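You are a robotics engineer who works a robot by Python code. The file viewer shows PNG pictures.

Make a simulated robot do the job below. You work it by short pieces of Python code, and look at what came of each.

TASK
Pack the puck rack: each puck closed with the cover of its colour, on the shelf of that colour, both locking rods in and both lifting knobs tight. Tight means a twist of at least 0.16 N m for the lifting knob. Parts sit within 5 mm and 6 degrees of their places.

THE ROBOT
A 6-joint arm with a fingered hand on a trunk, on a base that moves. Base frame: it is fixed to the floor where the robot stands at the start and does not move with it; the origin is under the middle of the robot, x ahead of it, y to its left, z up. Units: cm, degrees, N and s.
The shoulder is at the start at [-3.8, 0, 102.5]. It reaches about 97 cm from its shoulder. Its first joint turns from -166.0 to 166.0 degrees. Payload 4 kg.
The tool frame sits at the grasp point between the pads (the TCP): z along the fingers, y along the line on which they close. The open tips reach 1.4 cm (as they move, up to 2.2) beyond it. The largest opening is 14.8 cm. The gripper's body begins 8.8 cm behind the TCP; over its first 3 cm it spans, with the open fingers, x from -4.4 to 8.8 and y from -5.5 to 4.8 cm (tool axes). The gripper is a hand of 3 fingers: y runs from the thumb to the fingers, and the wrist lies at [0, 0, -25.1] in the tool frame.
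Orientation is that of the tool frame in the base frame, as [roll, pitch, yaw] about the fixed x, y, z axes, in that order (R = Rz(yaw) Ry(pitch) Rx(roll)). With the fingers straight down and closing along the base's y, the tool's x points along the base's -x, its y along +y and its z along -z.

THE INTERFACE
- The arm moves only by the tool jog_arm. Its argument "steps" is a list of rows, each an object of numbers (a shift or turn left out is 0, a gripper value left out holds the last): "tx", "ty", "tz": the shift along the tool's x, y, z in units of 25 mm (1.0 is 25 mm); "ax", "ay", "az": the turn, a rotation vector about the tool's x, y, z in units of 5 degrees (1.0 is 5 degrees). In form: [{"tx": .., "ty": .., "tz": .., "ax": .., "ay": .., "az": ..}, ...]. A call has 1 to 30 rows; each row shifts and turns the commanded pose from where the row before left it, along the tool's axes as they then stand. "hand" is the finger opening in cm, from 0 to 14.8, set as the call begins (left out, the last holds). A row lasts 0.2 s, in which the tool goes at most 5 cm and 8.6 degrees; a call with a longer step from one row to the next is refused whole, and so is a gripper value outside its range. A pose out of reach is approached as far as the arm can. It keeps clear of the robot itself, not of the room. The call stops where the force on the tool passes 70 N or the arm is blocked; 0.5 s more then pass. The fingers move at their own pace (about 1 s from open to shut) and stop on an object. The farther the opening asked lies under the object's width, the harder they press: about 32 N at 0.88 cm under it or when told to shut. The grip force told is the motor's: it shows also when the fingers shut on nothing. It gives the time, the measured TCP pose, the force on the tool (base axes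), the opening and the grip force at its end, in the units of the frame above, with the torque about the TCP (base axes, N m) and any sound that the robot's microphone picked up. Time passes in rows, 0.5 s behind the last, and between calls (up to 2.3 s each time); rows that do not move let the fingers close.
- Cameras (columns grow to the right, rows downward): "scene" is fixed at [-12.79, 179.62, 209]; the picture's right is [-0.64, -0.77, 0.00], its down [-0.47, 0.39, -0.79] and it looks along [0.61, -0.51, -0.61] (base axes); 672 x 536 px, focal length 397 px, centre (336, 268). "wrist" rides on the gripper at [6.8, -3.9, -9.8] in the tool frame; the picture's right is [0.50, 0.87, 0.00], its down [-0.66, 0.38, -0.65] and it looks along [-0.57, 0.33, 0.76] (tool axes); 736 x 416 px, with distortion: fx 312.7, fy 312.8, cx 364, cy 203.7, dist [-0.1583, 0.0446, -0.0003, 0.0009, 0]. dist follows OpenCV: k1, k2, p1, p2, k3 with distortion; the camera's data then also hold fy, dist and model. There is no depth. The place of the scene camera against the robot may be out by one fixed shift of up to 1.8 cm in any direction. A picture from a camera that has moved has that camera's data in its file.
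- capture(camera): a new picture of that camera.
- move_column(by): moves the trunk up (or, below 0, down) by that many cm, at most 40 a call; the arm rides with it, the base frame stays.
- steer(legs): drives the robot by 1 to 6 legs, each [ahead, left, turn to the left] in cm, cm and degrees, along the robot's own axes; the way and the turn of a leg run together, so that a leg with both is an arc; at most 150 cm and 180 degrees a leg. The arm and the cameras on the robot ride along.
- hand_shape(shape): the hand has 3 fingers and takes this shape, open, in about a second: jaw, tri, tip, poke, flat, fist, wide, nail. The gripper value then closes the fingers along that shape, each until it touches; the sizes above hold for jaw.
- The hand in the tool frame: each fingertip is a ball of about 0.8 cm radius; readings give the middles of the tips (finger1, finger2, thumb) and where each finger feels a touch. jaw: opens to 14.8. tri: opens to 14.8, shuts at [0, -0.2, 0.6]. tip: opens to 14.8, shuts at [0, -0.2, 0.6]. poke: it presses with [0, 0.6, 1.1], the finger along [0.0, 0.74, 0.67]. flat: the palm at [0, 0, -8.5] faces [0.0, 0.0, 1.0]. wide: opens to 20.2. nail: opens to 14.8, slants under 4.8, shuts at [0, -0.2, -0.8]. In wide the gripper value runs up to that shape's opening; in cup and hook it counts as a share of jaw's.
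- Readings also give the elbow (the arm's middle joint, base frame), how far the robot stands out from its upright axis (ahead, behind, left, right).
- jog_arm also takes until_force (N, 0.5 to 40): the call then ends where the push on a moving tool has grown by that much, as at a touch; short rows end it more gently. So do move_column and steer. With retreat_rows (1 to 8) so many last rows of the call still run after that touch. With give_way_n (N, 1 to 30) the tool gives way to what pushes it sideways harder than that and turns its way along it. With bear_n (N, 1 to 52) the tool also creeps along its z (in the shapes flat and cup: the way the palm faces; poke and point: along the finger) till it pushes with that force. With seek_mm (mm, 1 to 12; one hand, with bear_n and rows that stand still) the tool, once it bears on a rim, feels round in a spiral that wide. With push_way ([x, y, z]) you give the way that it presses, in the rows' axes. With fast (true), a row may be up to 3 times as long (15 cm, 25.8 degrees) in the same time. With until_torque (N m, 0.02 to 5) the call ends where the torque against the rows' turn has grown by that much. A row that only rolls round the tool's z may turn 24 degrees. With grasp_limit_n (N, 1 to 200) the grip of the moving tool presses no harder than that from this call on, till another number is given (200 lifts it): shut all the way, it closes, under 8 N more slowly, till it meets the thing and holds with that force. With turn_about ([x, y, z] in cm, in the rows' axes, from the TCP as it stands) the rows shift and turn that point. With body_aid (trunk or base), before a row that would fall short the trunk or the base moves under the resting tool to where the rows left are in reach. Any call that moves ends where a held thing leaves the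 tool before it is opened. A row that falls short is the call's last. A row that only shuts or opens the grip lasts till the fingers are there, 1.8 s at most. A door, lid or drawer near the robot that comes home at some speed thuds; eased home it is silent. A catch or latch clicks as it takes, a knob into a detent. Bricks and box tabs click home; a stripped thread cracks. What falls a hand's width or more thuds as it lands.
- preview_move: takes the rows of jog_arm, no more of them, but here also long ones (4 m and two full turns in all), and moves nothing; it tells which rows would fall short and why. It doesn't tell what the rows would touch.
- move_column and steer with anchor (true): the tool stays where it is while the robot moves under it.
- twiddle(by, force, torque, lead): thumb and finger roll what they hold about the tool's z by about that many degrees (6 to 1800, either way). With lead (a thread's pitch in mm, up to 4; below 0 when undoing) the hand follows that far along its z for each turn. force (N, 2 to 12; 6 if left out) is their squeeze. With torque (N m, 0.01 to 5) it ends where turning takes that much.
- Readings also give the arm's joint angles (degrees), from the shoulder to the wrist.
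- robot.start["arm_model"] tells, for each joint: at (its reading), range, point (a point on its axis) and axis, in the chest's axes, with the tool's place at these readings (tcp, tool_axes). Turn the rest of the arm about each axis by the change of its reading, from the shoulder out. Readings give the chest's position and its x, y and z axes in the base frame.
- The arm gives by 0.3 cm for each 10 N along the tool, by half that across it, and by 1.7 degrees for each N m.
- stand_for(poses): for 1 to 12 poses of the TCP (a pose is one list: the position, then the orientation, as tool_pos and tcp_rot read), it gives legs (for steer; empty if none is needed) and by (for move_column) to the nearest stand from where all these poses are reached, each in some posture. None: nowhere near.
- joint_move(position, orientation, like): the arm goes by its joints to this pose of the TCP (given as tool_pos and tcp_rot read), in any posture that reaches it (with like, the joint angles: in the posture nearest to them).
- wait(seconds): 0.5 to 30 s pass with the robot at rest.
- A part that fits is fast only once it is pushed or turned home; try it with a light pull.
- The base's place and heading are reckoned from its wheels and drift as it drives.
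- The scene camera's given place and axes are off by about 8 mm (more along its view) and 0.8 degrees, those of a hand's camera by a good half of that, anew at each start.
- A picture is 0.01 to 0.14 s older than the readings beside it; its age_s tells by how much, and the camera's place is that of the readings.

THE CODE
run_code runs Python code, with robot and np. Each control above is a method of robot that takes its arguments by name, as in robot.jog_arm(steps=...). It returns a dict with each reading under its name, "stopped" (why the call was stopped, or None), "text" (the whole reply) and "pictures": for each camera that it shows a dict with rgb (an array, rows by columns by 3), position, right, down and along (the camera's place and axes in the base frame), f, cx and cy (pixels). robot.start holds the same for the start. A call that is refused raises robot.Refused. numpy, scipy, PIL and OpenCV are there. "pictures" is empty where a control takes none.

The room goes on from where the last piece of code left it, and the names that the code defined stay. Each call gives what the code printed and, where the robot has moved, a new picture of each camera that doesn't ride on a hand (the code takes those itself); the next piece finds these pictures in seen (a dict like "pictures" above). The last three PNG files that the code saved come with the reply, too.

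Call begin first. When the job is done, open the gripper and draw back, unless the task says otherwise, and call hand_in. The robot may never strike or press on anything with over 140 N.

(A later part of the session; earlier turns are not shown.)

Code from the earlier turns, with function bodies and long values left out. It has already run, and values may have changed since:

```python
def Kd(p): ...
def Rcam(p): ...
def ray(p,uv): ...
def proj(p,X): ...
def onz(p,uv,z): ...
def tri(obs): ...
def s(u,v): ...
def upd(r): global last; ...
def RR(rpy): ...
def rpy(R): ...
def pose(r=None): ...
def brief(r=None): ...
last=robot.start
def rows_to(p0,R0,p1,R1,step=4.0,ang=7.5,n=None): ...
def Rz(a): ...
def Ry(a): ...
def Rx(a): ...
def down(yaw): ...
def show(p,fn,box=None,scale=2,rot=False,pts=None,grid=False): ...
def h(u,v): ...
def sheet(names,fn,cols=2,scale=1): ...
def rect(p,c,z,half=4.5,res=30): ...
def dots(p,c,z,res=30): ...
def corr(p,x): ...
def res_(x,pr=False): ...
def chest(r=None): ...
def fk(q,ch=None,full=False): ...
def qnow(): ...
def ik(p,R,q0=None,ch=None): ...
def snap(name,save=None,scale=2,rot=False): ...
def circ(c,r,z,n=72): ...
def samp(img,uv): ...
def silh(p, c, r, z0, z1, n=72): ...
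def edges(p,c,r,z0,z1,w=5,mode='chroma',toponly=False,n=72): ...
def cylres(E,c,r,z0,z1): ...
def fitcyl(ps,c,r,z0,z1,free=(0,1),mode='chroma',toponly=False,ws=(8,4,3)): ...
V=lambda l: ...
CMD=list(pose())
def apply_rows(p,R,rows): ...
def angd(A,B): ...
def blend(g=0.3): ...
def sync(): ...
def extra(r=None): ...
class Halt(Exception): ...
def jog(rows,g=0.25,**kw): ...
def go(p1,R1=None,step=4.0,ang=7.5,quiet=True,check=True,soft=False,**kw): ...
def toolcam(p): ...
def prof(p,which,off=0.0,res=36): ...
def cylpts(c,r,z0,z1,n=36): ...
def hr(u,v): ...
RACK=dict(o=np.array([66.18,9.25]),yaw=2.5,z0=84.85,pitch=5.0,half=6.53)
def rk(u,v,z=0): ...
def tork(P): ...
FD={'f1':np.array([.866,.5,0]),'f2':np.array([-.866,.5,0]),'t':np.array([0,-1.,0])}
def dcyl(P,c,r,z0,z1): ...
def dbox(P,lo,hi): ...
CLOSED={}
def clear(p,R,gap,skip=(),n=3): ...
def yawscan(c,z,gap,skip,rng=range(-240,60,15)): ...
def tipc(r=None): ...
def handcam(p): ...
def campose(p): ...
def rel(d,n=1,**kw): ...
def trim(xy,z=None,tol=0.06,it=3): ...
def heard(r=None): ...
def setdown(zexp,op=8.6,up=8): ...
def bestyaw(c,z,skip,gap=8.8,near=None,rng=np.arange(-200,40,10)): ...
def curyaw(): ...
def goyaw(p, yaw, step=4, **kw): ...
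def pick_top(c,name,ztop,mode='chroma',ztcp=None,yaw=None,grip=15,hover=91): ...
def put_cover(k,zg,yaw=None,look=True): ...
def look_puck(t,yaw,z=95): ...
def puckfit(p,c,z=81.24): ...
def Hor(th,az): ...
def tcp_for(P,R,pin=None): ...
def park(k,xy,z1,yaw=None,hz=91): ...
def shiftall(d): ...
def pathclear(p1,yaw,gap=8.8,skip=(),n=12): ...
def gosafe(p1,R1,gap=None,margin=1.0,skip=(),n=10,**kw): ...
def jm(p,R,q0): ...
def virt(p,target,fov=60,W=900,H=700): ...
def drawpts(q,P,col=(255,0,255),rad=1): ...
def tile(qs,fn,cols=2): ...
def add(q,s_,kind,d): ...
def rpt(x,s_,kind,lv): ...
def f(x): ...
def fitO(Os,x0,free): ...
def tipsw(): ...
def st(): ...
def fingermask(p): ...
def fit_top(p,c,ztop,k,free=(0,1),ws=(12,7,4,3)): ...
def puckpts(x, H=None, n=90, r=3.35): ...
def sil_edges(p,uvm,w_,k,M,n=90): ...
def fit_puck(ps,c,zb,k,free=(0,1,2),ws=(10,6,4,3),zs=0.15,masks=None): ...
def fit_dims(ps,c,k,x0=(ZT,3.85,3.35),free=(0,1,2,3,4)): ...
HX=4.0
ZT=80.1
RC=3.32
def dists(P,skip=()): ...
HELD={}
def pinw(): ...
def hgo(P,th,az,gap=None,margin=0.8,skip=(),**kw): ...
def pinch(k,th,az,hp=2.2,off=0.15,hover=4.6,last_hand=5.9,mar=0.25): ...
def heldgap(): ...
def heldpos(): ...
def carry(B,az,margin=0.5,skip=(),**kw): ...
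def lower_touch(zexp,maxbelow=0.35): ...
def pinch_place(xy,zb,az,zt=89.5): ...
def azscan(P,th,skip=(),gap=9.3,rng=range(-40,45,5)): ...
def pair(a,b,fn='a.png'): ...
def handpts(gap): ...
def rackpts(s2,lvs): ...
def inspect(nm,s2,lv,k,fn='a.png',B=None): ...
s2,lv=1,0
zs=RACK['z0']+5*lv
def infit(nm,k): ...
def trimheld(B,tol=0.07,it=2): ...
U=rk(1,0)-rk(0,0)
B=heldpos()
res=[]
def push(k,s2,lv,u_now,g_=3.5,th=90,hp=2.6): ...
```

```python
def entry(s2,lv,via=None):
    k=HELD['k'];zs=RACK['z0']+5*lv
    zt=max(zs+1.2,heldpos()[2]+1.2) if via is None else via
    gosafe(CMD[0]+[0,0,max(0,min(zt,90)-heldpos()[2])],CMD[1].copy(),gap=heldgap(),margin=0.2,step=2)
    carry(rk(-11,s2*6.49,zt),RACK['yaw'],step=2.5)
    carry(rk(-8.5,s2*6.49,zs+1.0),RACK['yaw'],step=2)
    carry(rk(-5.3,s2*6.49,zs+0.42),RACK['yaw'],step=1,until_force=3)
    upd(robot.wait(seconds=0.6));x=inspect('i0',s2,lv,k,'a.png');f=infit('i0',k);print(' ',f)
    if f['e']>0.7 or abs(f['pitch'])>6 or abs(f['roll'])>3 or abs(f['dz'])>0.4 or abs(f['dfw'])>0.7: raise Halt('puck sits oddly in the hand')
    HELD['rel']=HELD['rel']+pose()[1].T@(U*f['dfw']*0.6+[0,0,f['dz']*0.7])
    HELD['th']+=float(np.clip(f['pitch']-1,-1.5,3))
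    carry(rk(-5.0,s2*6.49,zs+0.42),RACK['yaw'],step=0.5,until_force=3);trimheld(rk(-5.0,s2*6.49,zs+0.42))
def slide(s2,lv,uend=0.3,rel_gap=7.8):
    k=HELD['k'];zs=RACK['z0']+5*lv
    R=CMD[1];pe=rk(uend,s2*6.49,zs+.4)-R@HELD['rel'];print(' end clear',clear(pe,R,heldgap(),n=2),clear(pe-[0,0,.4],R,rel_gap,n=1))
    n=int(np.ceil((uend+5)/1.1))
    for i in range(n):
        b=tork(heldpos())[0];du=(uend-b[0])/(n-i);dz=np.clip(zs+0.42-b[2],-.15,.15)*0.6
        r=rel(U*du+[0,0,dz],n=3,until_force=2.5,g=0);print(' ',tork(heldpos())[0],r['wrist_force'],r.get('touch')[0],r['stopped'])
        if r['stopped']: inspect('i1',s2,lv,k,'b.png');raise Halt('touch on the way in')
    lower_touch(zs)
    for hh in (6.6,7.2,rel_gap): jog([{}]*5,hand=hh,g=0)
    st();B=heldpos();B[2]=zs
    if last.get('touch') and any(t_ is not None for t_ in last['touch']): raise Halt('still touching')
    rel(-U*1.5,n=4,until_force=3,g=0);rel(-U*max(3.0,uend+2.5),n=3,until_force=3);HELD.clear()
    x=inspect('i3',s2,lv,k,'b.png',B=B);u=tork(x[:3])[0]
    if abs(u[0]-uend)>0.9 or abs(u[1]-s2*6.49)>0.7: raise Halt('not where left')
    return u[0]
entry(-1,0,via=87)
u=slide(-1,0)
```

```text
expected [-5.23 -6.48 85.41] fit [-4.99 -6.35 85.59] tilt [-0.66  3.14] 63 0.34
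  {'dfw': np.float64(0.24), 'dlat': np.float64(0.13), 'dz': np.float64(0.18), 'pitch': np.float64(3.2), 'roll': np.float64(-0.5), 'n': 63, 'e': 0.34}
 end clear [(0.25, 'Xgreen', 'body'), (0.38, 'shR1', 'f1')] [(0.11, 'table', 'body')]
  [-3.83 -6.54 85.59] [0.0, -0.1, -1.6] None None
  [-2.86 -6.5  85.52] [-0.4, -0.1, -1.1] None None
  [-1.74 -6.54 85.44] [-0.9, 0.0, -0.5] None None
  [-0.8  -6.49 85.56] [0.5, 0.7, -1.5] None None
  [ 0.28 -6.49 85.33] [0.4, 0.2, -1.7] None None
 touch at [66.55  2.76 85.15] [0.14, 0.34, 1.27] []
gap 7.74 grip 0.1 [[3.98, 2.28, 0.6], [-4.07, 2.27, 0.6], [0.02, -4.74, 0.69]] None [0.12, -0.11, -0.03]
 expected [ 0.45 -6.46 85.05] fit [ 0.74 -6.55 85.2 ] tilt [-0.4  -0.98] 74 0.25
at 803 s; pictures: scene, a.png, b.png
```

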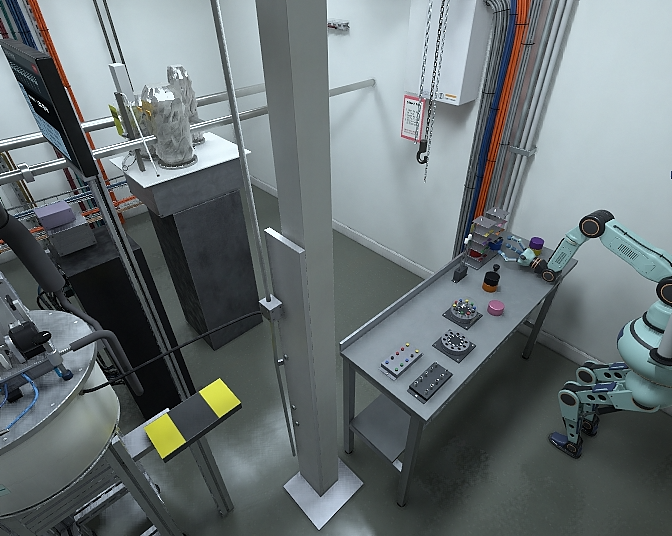

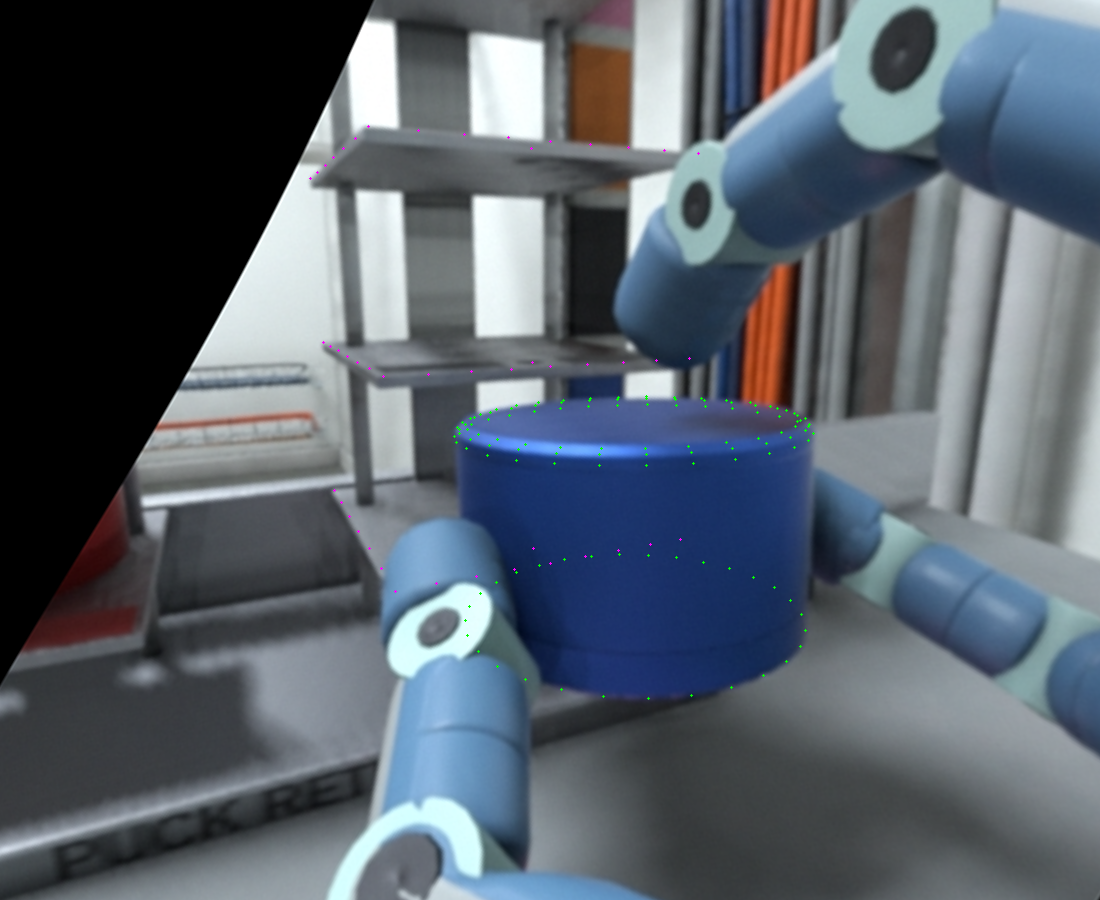

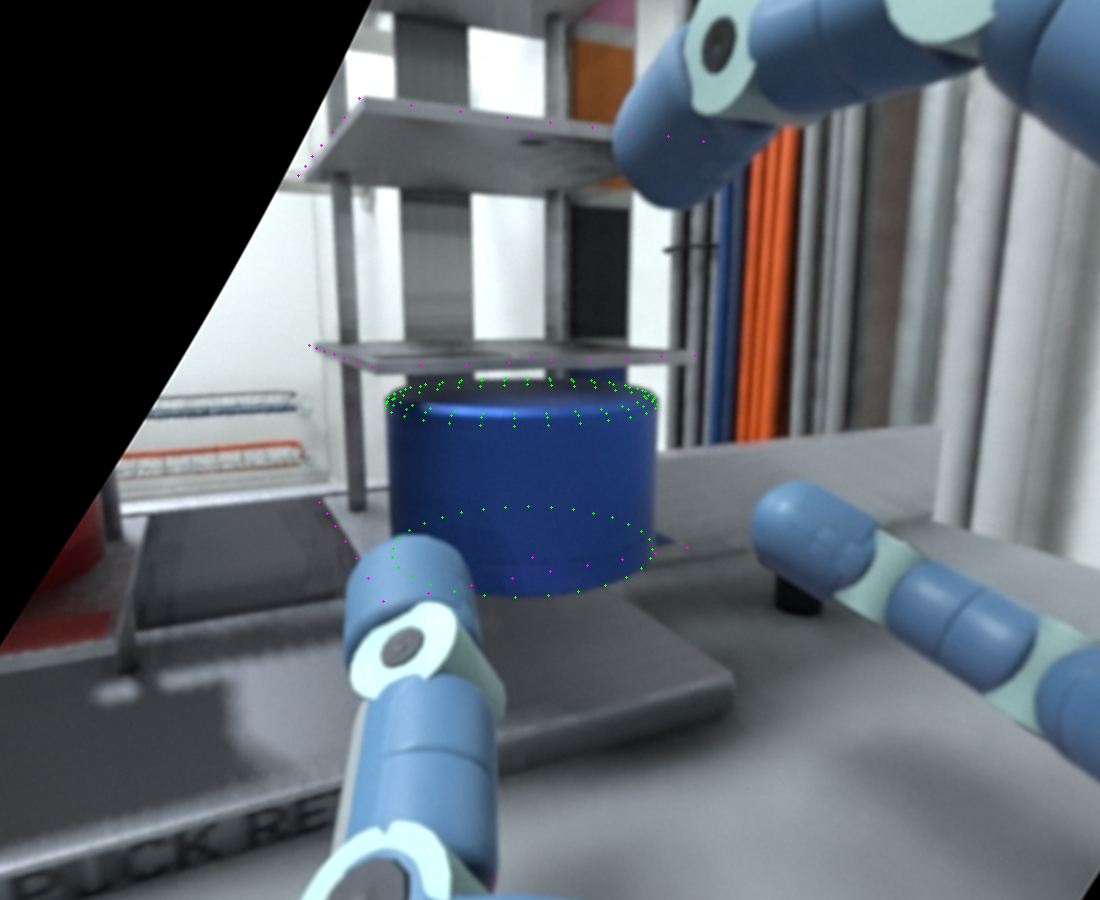

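```python
rel([0,0,0.4],g=0)
uc=push('blue',-1,0,u)
x=inspect('i4',-1,0,'blue','b.png',B=rk(4.1,-6.49,85.05));CLOSED['blue']=rk(4.1,-6.49,85.05)
hgo((54,6,92),92,3,step=2.5);hgo((52,20,94),97,10)
azscan(np.r_[CLOSED['black'][:2],ZT+6],97,['Xblack','Xorange'],rng=range(0,35,5))
pinch('black',97,15,hp=1.9,off=0.5)
print(infit('held1','black'));pair('held0','held1')
```

```text
gap 3.37 grip 0.2 [[2.28, 1.27, 0.6], [-2.23, 1.22, 0.58], [0.0, -2.61, 0.61]] None [0.08, 0.04, 0.03]
 tips [[-4.42 -6.47 91.67]
 [-4.45 -8.7  87.75]
 [-4.42 -4.27 87.74]]
  [ 3.22 -6.43 87.62] [-0.1, -0.1, 0.1] [None, [-2.36, 0.87, 1.47], None] None
  [ 3.44 -6.45 87.65] [-0.28, 0.28, 0.12] None []
  [ 3.51 -6.42 87.6 ] [-0.12, -0.23, 0.19] None []
  [ 3.72 -6.54 87.73] [-0.71, -0.98, -0.46] [None, [-2.38, 0.9, 1.52], None] []
  [ 3.76 -6.44 87.71] [-3.23, -1.47, -0.34] [None, [-2.3, 0.83, 1.45], [-0.42, -2.63, 1.51]] []
 expected [ 4.1  -6.49 85.05] fit [ 4.54 -6.53 84.84] tilt [2.21 2.71] 88 0.53
0:4.3/Xpin 5:4.5/Xpin 10:4.7/Xpin 15:5.0/Xpin 20:5.3/Xpin 25:5.8/Xpin 30:6.3/Xpin
 seen black [52.03 29.03 84.43] expected [52.3  28.83] 62 0.24
 clear [(0.83, 'table', 'body'), (1.04, 'Xorange', 'f2')]
 down [52.36 29.   84.1 ] 70 1.17
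gap 6.2 grip 12.9 [[1.61, 0.86, 0.03], [-3.66, 2.28, 0.7], [0.01, -4.32, 0.57]] [None, [-3.39, 1.77, 0.71], [-0.25, -3.81, 0.67]] [0.17, -0.09, 0.19]
 held {'k': 'black', 'rel': array([-3.61, -2.05,  0.95]), 'th': 97, 'hp': np.float64(2.0085639490474136), 'off': np.float64(0.5555080661778493)} top tip 5.83
 weight [-0.07, -0.09, -1.54] 6.23
{'dfw': np.float64(0.17), 'dlat': np.float64(-0.05), 'dz': np.float64(0.28), 'pitch': np.float64(3.4), 'roll': np.float64(-0.5), 'n': 63, 'e': 0.25}
at 833 s; pictures: scene, b.png, a.png
```

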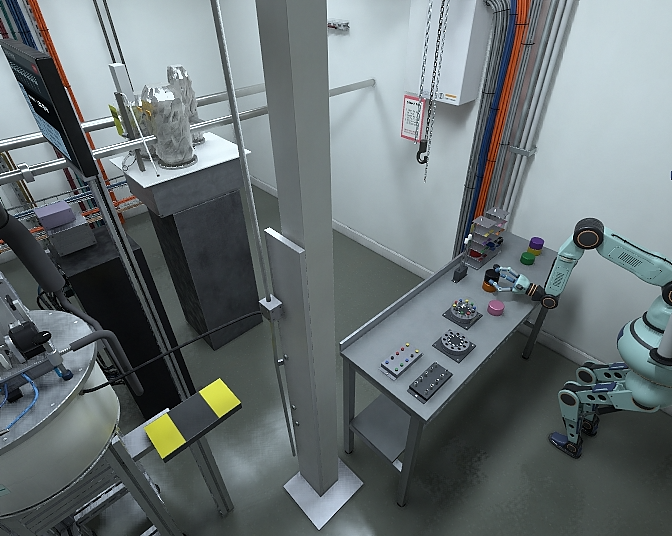

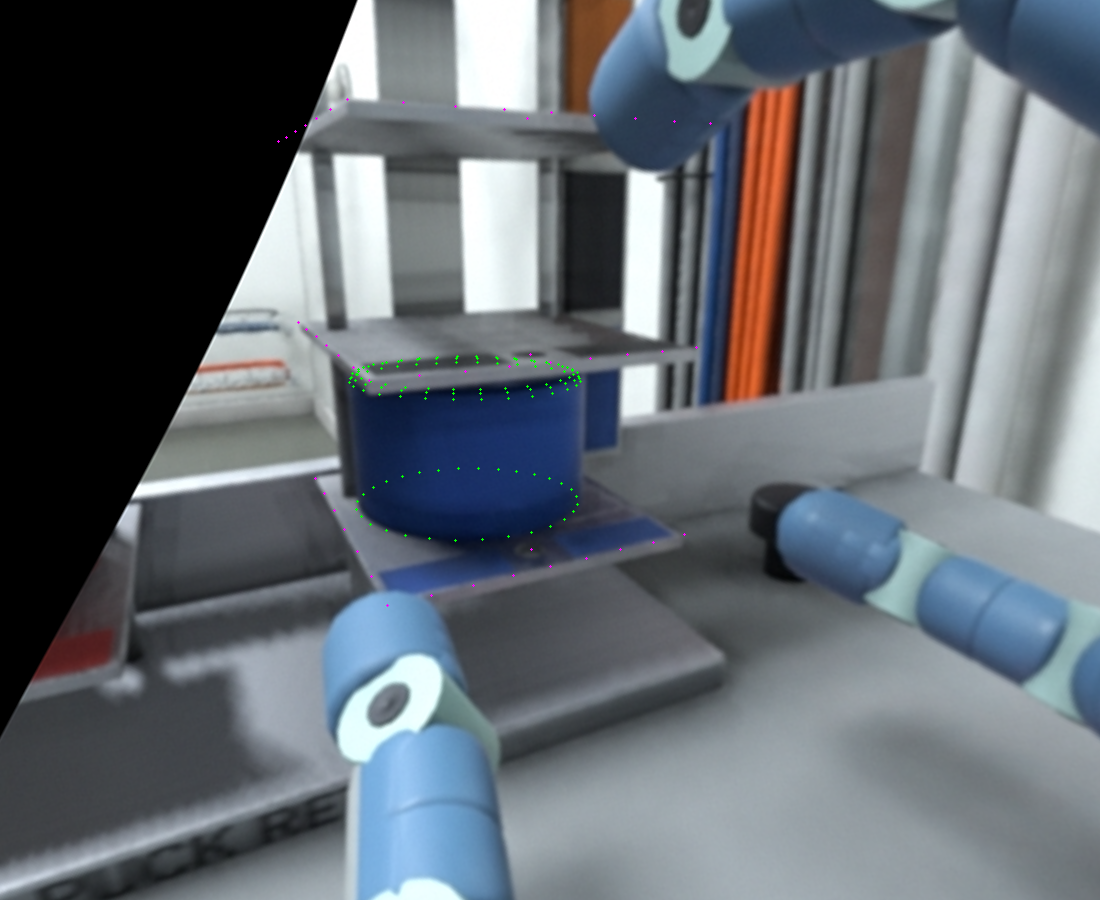

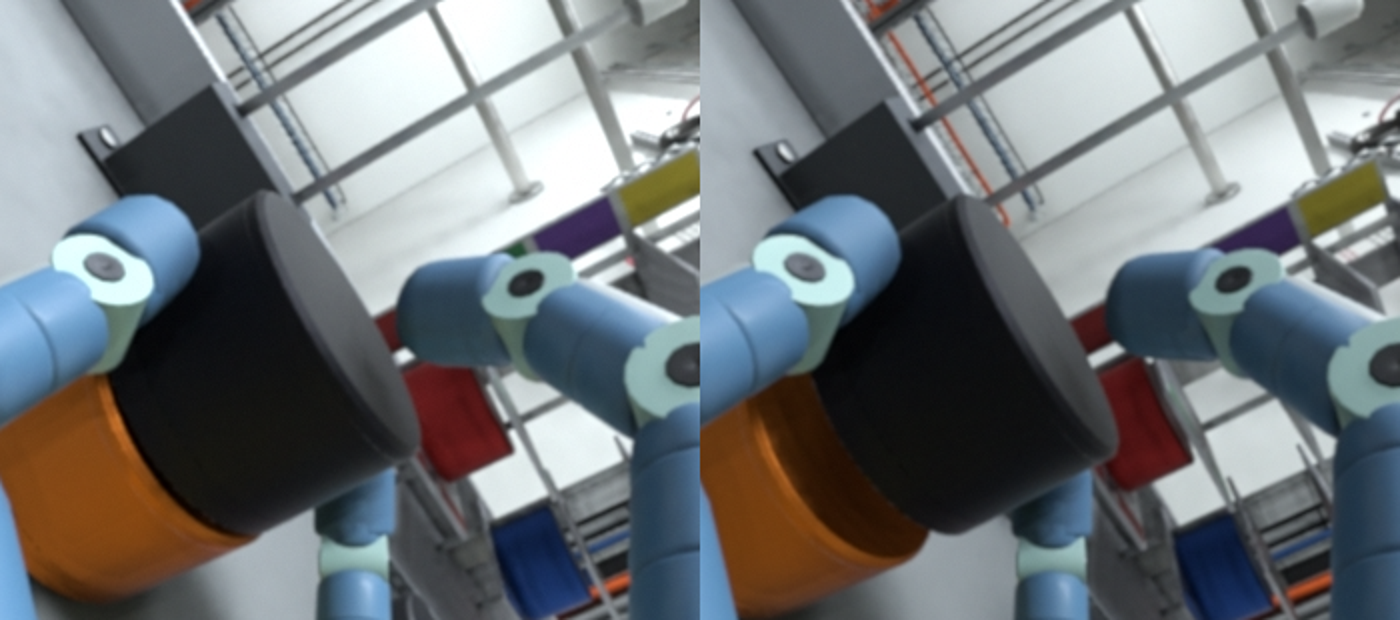

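```python
entry(-1,1)
u=slide(-1,1)
uc=push('black',-1,1,u)
x=inspect('i4',-1,1,'black','c.png',B=rk(4.1,-6.49,90.05));CLOSED['black']=rk(4.1,-6.49,90.05)
```

```text
expected [-5.26 -6.46 90.55] fit [-5.18 -6.59 90.54] tilt [-0.29  1.11] 43 0.53
  {'dfw': np.float64(0.08), 'dlat': np.float64(-0.13), 'dz': np.float64(-0.01), 'pitch': np.float64(1.1), 'roll': np.float64(-0.2), 'n': 43, 'e': 0.53}
 end clear [(0.54, 'shR2', 'f1'), (1.04, 'shR1', 'f2')] [(0.1, 'shR3', 'f1')]
  [-3.97 -6.28 90.52] [-0.3, -0.1, -1.6] None None
  [-2.82 -6.42 90.51] [-0.1, 0.0, -1.1] None None
  [-1.87 -6.39 90.32] [0.2, 0.1, -1.2] None None
  [-0.66 -6.29 90.37] [-0.2, 0.4, -0.9] None None
  [ 0.32 -6.28 90.48] [0.4, -0.4, -0.7] None None
 touch at [66.32  2.86 90.  ] [-0.3, -0.14, -0.11] []
gap 7.76 grip 0.1 [[3.95, 2.29, 0.51], [-4.11, 2.36, 0.62], [0.04, -4.79, 0.58]] None [-0.04, -0.34, -0.17]
 expected [ 0.21 -6.27 90.05] fit [ 0.53 -6.41 90.19] tilt [-0.   -1.05] 77 0.22
gap 3.52 grip 0.1 [[2.2, 1.2, 0.53], [-2.21, 1.3, 0.62], [0.0, -2.53, 0.6]] None [0.02, 0.07, -0.04]
 tips [[-4.83 -6.48 96.31]
 [-4.73 -8.77 92.54]
 [-4.74 -4.35 92.53]]
  [ 3.26 -6.52 92.67] [-0.6, 0.7, 0.0] [None, None, [-0.46, -2.76, 1.53]] None
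  [ 3.49 -6.49 92.54] [-0.17, -0.37, -0.03] [None, [-2.41, 0.96, 1.52], None] []
  [ 3.48 -6.53 92.63] [-0.44, -0.13, 0.28] None []
  [ 3.67 -6.49 92.53] [-0.63, 0.49, -0.05] [None, None, [-0.52, -2.67, 1.48]] []
  [ 3.84 -6.54 92.6 ] [-5.03, 0.2, -1.52] [None, [-2.41, 0.78, 1.58], [-0.56, -2.81, 1.49]] []
 expected [ 4.1  -6.49 90.05] fit [ 4.79 -6.66 89.94] tilt [-0.21  0.06] 89 0.31
at 875 s; pictures: scene, a.png, b.png, c.png
```

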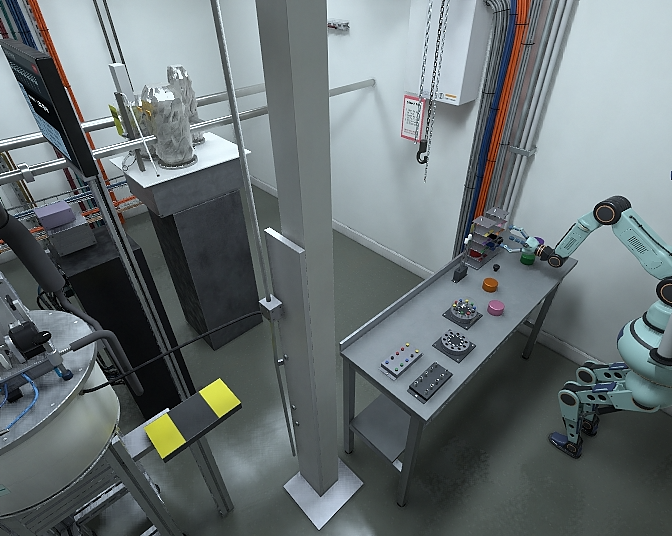

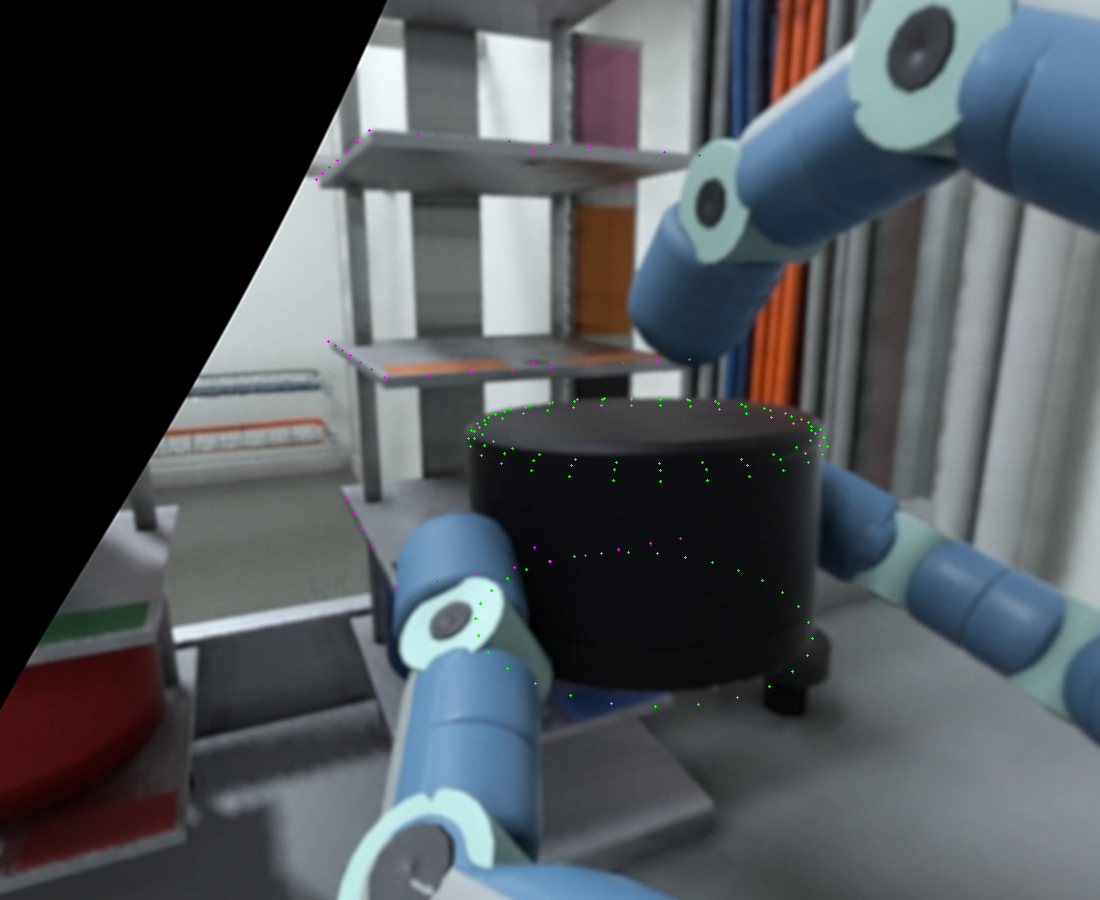

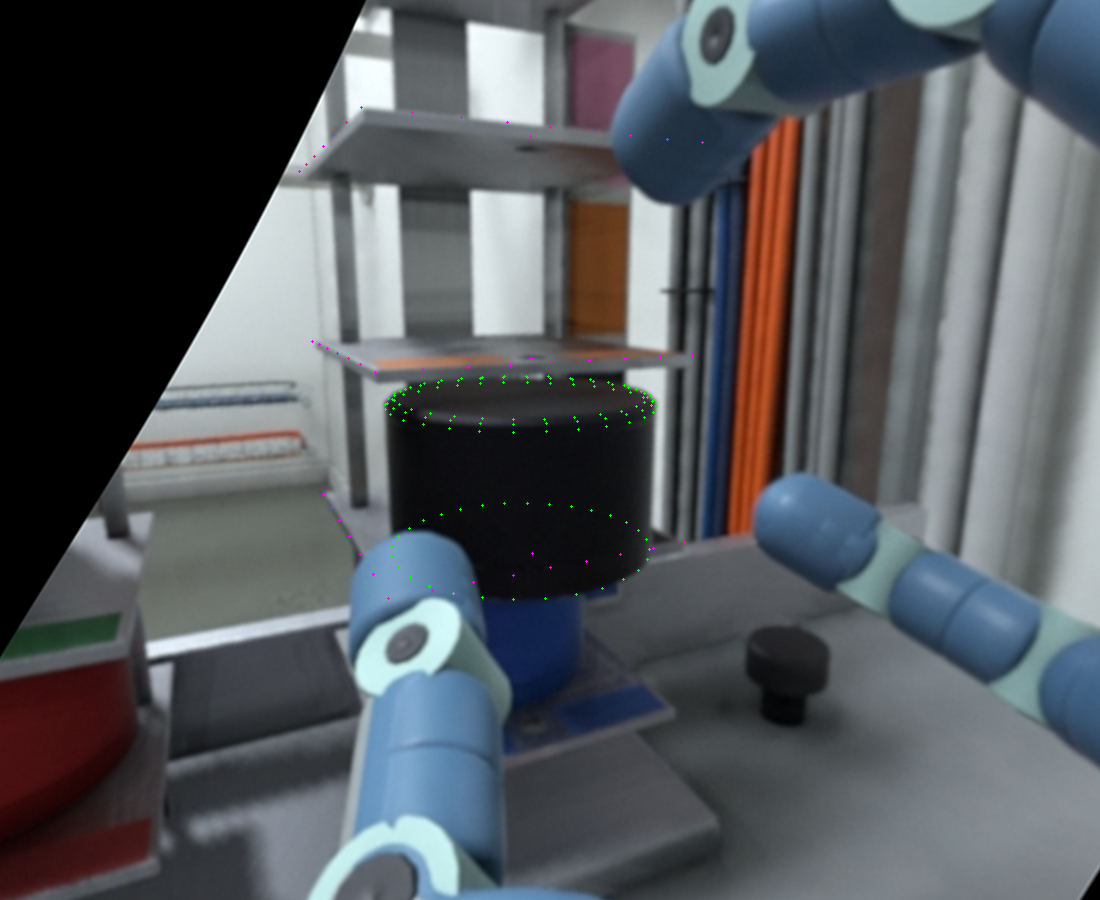

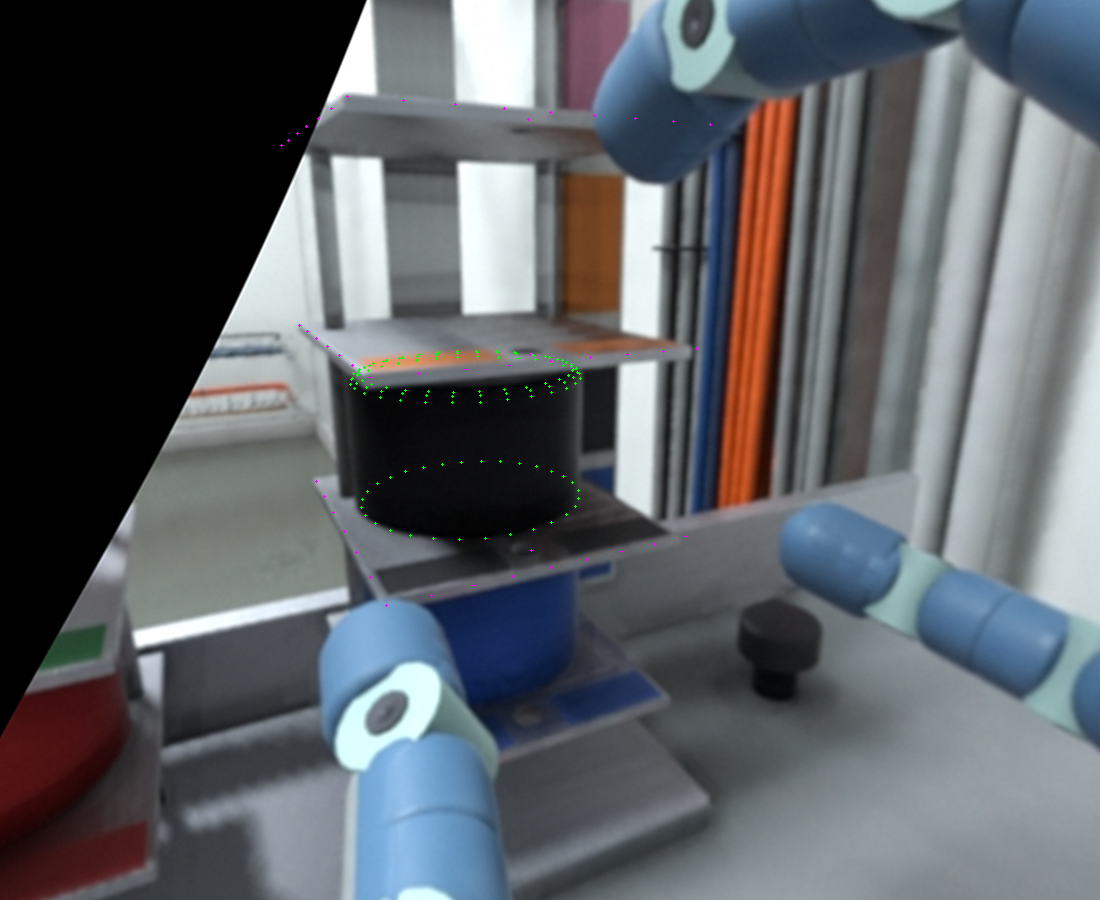

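```python
hgo((54,2,94),86,0,step=2.5)
azscan(np.r_[CLOSED['green'][:2],ZT+2.2],82,['Xgreen'],rng=range(-30,10,5))
pinch('green',82,-15)
p=pinch_place(CLOSED['orange'][:2],ZT+HX,15,zt=86.3)
pinch('green',97,15,hp=1.95,off=0.45)
entry(1,1)
u=slide(1,1)
uc=push('green',1,1,u)
x=inspect('i4',1,1,'green','c.png',B=rk(4.1,6.49,90.05));CLOSED['green']=rk(4.1,6.49,90.05)
```

```text
-30:3.4/Xyel -25:3.0/Xyel -20:2.7/Xyel -15:2.4/Xyel -10:2.1/Xyel -5:1.9/Xyel 0:1.7/Xyel 5:1.5/Xyel
 seen green [50.96 -4.85 80.14] expected [50.92 -5.05] 58 0.22
 clear [(0.61, 'table', 'f2'), (2.57, 'Xyellow', 'f2')]
 down [50.98 -4.94 80.1 ] 71 0.6
gap 6.42 grip 14.1 [[1.77, 0.96, 0.14], [-3.43, 2.3, 0.53], [-0.01, -4.39, 0.59]] [None, [-3.27, 1.95, 0.45], [-0.21, -3.94, 0.6]] [-0.24, 0.22, 0.01]
 held {'k': 'green', 'rel': array([-3.7 , -2.18,  1.08]), 'th': 82, 'hp': np.float64(2.329223261560685), 'off': np.float64(0.1907625350563306)} top tip 6.37
 weight [0.05, 0.42, -1.2] 6.44
 touch at [51.96 28.83 84.06] [0.19, 0.75, 0.63] []
 released []
 placed [51.93 28.57 84.32] 70 0.25
 seen green [51.96 28.51 84.33] expected [51.96 28.83] 63 0.23
 clear [(0.93, 'table', 'body'), (1.14, 'Xorange', 't')]
 down [52.2 28.4 84.1] 82 1.1
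gap 6.29 grip 13.3 [[1.93, 1.08, 0.03], [-3.69, 2.46, 0.56], [-0.05, -4.1, 0.55]] [None, [-3.57, 2.14, 0.62], [-0.16, -3.61, 0.6]] [-0.01, 0.16, -0.23]
 held {'k': 'green', 'rel': array([-3.75, -1.9 ,  0.88]), 'th': 97, 'hp': np.float64(2.1191871499083845), 'off': np.float64(0.5813681957574806)} top tip 6.27
 weight [0.14, -0.29, -1.33] 6.34
 expected [-5.23  6.41 90.59] fit [-5.35  6.38 90.75] tilt [-0.34  2.79] 62 0.32
  {'dfw': np.float64(-0.12), 'dlat': np.float64(-0.03), 'dz': np.float64(0.16), 'pitch': np.float64(2.8), 'roll': np.float64(-0.2), 'n': 62, 'e': 0.32}
 end clear [(0.6, 'shL2', 'f1'), (0.81, 'shL1', 'f2')] [(0.22, 'shL3', 'f1')]
  [-3.87  6.53 90.6 ] [0.1, 0.0, -1.4] None None
  [-2.99  6.63 90.26] [0.0, 0.5, -1.3] None None
  [-1.78  6.57 90.41] [-0.4, -1.0, -1.3] None None
  [-0.78  6.51 90.53] [0.8, 0.2, -2.2] None None
  [ 0.18  6.46 90.46] [-0.1, 0.3, -2.0] None None
 touch at [65.73 15.69 90.12] [0.14, -0.3, -0.13] []
gap 7.79 grip 0.2 [[4.12, 2.2, 0.59], [-4.02, 2.28, 0.57], [-0.03, -4.72, 0.61]] None [-0.05, -0.27, 0.23]
 expected [ 0.19  6.56 90.05] fit [ 0.67  6.54 90.18] tilt [-0.44 -1.  ] 74 0.25
gap 3.45 grip 0.1 [[2.11, 1.12, 0.55], [-2.17, 1.3, 0.62], [-0.02, -2.63, 0.6]] None [0.18, 0.12, -0.02]
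 tips [[-4.63  6.56 96.3 ]
 [-4.55  4.27 92.68]
 [-4.57  8.75 92.58]]
  [ 3.36  6.43 92.52] [-0.5, 1.0, 0.9] [None, None, [-0.27, -2.68, 1.47]] None
  [ 3.61  6.49 92.64] [-0.55, -0.29, 0.12] None []
  [ 3.67  6.5  92.7 ] [-0.15, 0.06, 0.15] None []
  [ 3.82  6.53 92.78] [-0.74, -0.17, -0.31] [None, [-2.34, 0.77, 1.47], None] []
  [ 3.86  6.54 92.78] [-3.12, 0.38, 1.06] [None, [-2.29, 0.88, 1.48], [-0.37, -2.72, 1.46]] []
 expected [ 4.1   6.49 90.05] fit [ 4.77  6.46 89.91] tilt [0.73 1.52] 90 0.38
at 954 s; pictures: scene, a.png, b.png, c.png
```

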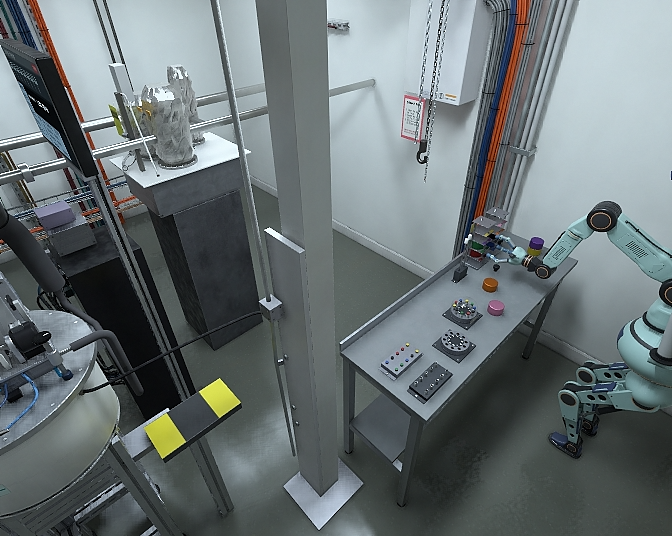

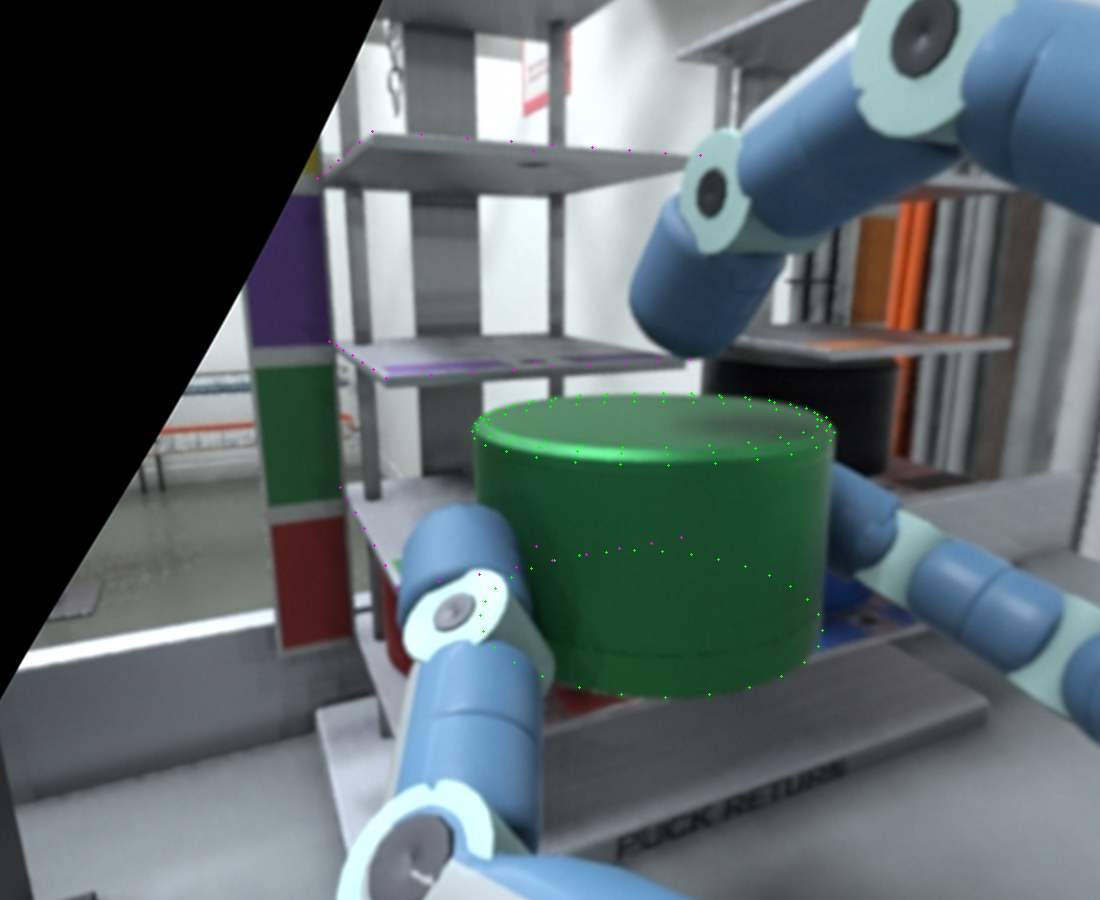

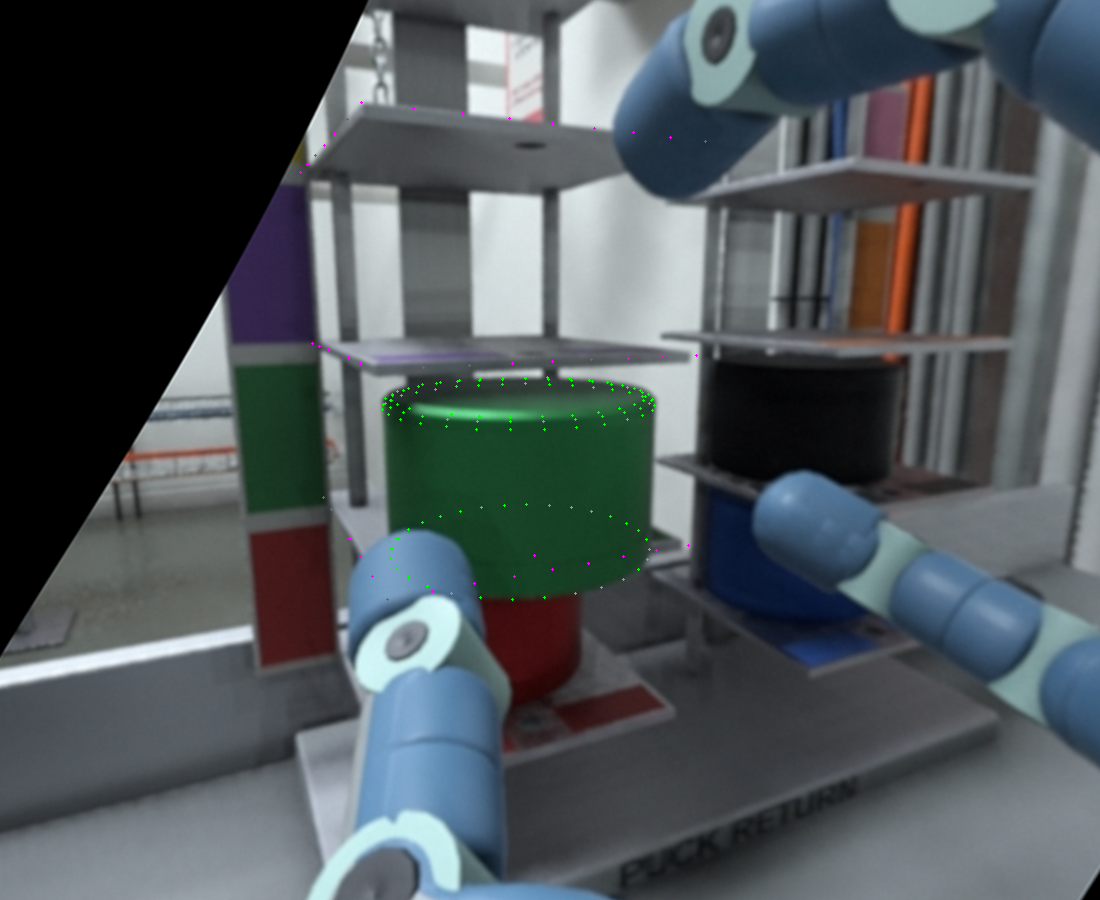

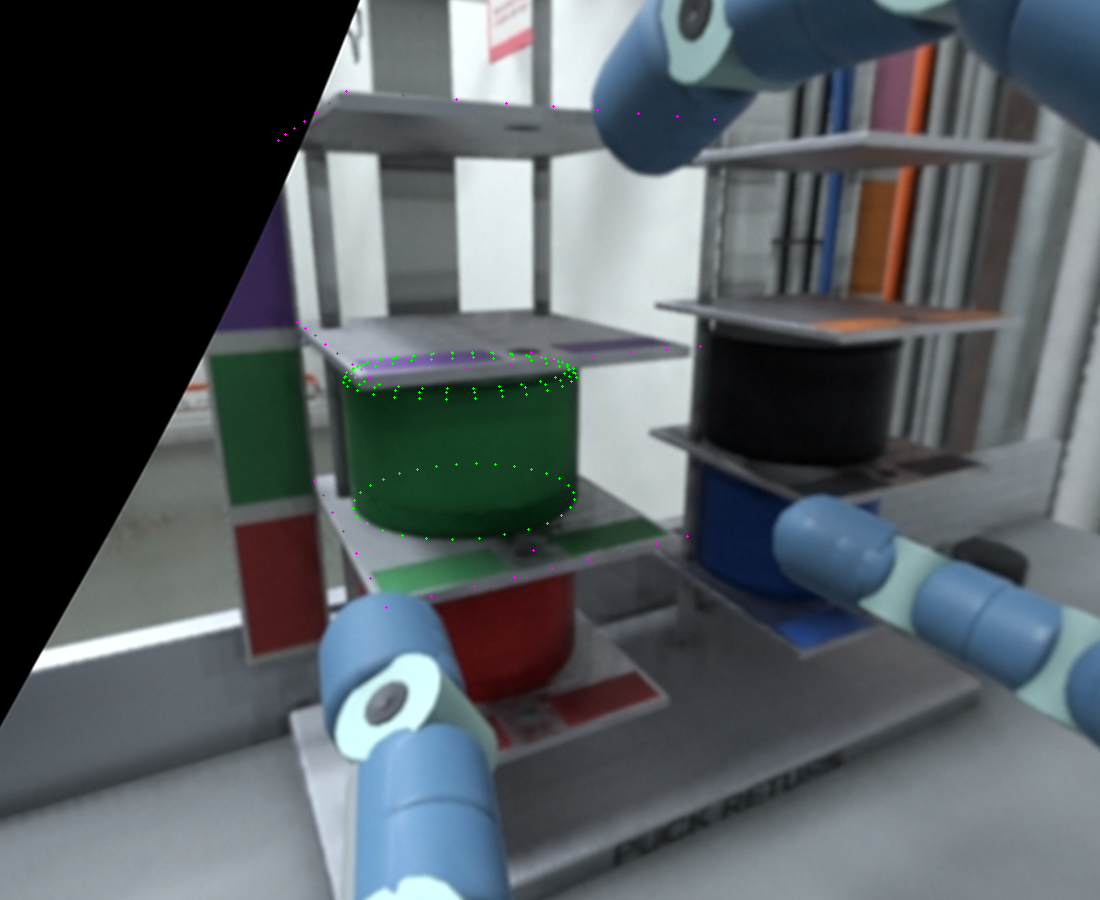

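```python
hgo((54,8,95),94,-5,step=2.5);hgo((52,-10,94),97,-20)
pinch('purple',97,-20,hp=1.95,off=0.45)
entry(1,2,via=94)
u=slide(1,2)
uc=push('purple',1,2,u)
x=inspect('i4',1,2,'purple','c.png',B=rk(4.1,6.49,95.05));CLOSED['purple']=rk(4.1,6.49,95.05)
```

```text
seen purple [ 52.62 -15.33  84.2 ] expected [ 52.74 -15.26] 57 0.22
 clear [(0.77, 'table', 'body'), (0.96, 'Xyellow', 'f2')]
 down [ 52.81 -15.46  84.1 ] 75 0.73
gap 6.28 grip 13.4 [[1.79, 1.05, 0.07], [-3.7, 2.35, 0.58], [-0.02, -4.19, 0.58]] [None, [-3.41, 2.03, 0.56], [-0.08, -3.75, 0.52]] [0.06, -0.01, 0.25]
 held {'k': 'purple', 'rel': array([-3.72, -1.97,  0.62]), 'th': 97, 'hp': np.float64(2.1144992003683), 'off': np.float64(0.3016782529946438)} top tip 6.17
 weight [0.03, -0.16, -1.41] 6.24
 expected [-5.27  6.44 95.36] fit [-5.4   6.53 95.69] tilt [-0.16  1.04] 63 0.25
  {'dfw': np.float64(-0.13), 'dlat': np.float64(0.09), 'dz': np.float64(0.32), 'pitch': np.float64(1.0), 'roll': np.float64(-0.1), 'n': 63, 'e': 0.25}
 end clear [(0.43, 'shL3', 'f1'), (0.75, 'shL2', 'f2')] [(0.01, 'shL4', 'f1')]
  [-3.99  6.44 95.47] [0.8, -0.8, -0.6] None None
  [-3.    6.42 95.46] [-0.1, -0.3, -0.8] None None
  [-1.89  6.48 95.4 ] [0.2, -0.4, -1.7] None None
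  [-0.77  6.55 95.57] [0.3, 0.1, -1.5] None None
  [ 0.31  6.55 95.56] [0.7, 0.5, -2.3] None None
 touch at [65.91 15.53 95.07] [0.22, 0.31, 2.07] []
gap 7.81 grip 0.0 [[4.02, 2.28, 0.58], [-4.14, 2.27, 0.64], [-0.01, -4.72, 0.65]] None [0.15, -0.22, -0.08]
 expected [ 0.36  6.4  95.05] fit [ 0.52  6.44 95.17] tilt [-0.25 -0.16] 76 0.21
gap 3.44 grip 0.0 [[2.27, 1.23, 0.6], [-2.08, 1.25, 0.61], [-0.02, -2.58, 0.62]] None [-0.05, -0.29, -0.06]
 tips [[ -4.59   6.46 101.59]
 [ -4.58   4.28  97.83]
 [ -4.56   8.62  97.71]]
  [ 3.11  6.38 97.75] [-0.9, -0.4, -0.4] [None, None, [-0.59, -2.74, 1.47]] None
  [ 3.31  6.46 97.52] [-0.34, 0.17, 0.07] None []
  [ 3.37  6.38 97.78] [-0.57, 0.03, 0.1] [None, None, [-0.48, -2.84, 1.49]] []
  [ 3.65  6.26 97.61] [-0.43, 0.12, 0.21] None []
  [ 3.85  6.39 97.74] [-0.7, 0.32, 0.02] [None, None, [-0.55, -2.8, 1.58]] []
  [ 3.85  6.41 97.77] [-3.04, -0.03, -0.15] [None, [-2.35, 0.86, 1.55], [-0.5, -2.81, 1.51]] []
 expected [ 4.1   6.49 95.05] fit [ 4.41  6.54 94.88] tilt [2.06 2.96] 85 0.35
at 1011 s; pictures: scene, a.png, b.png, c.png
```

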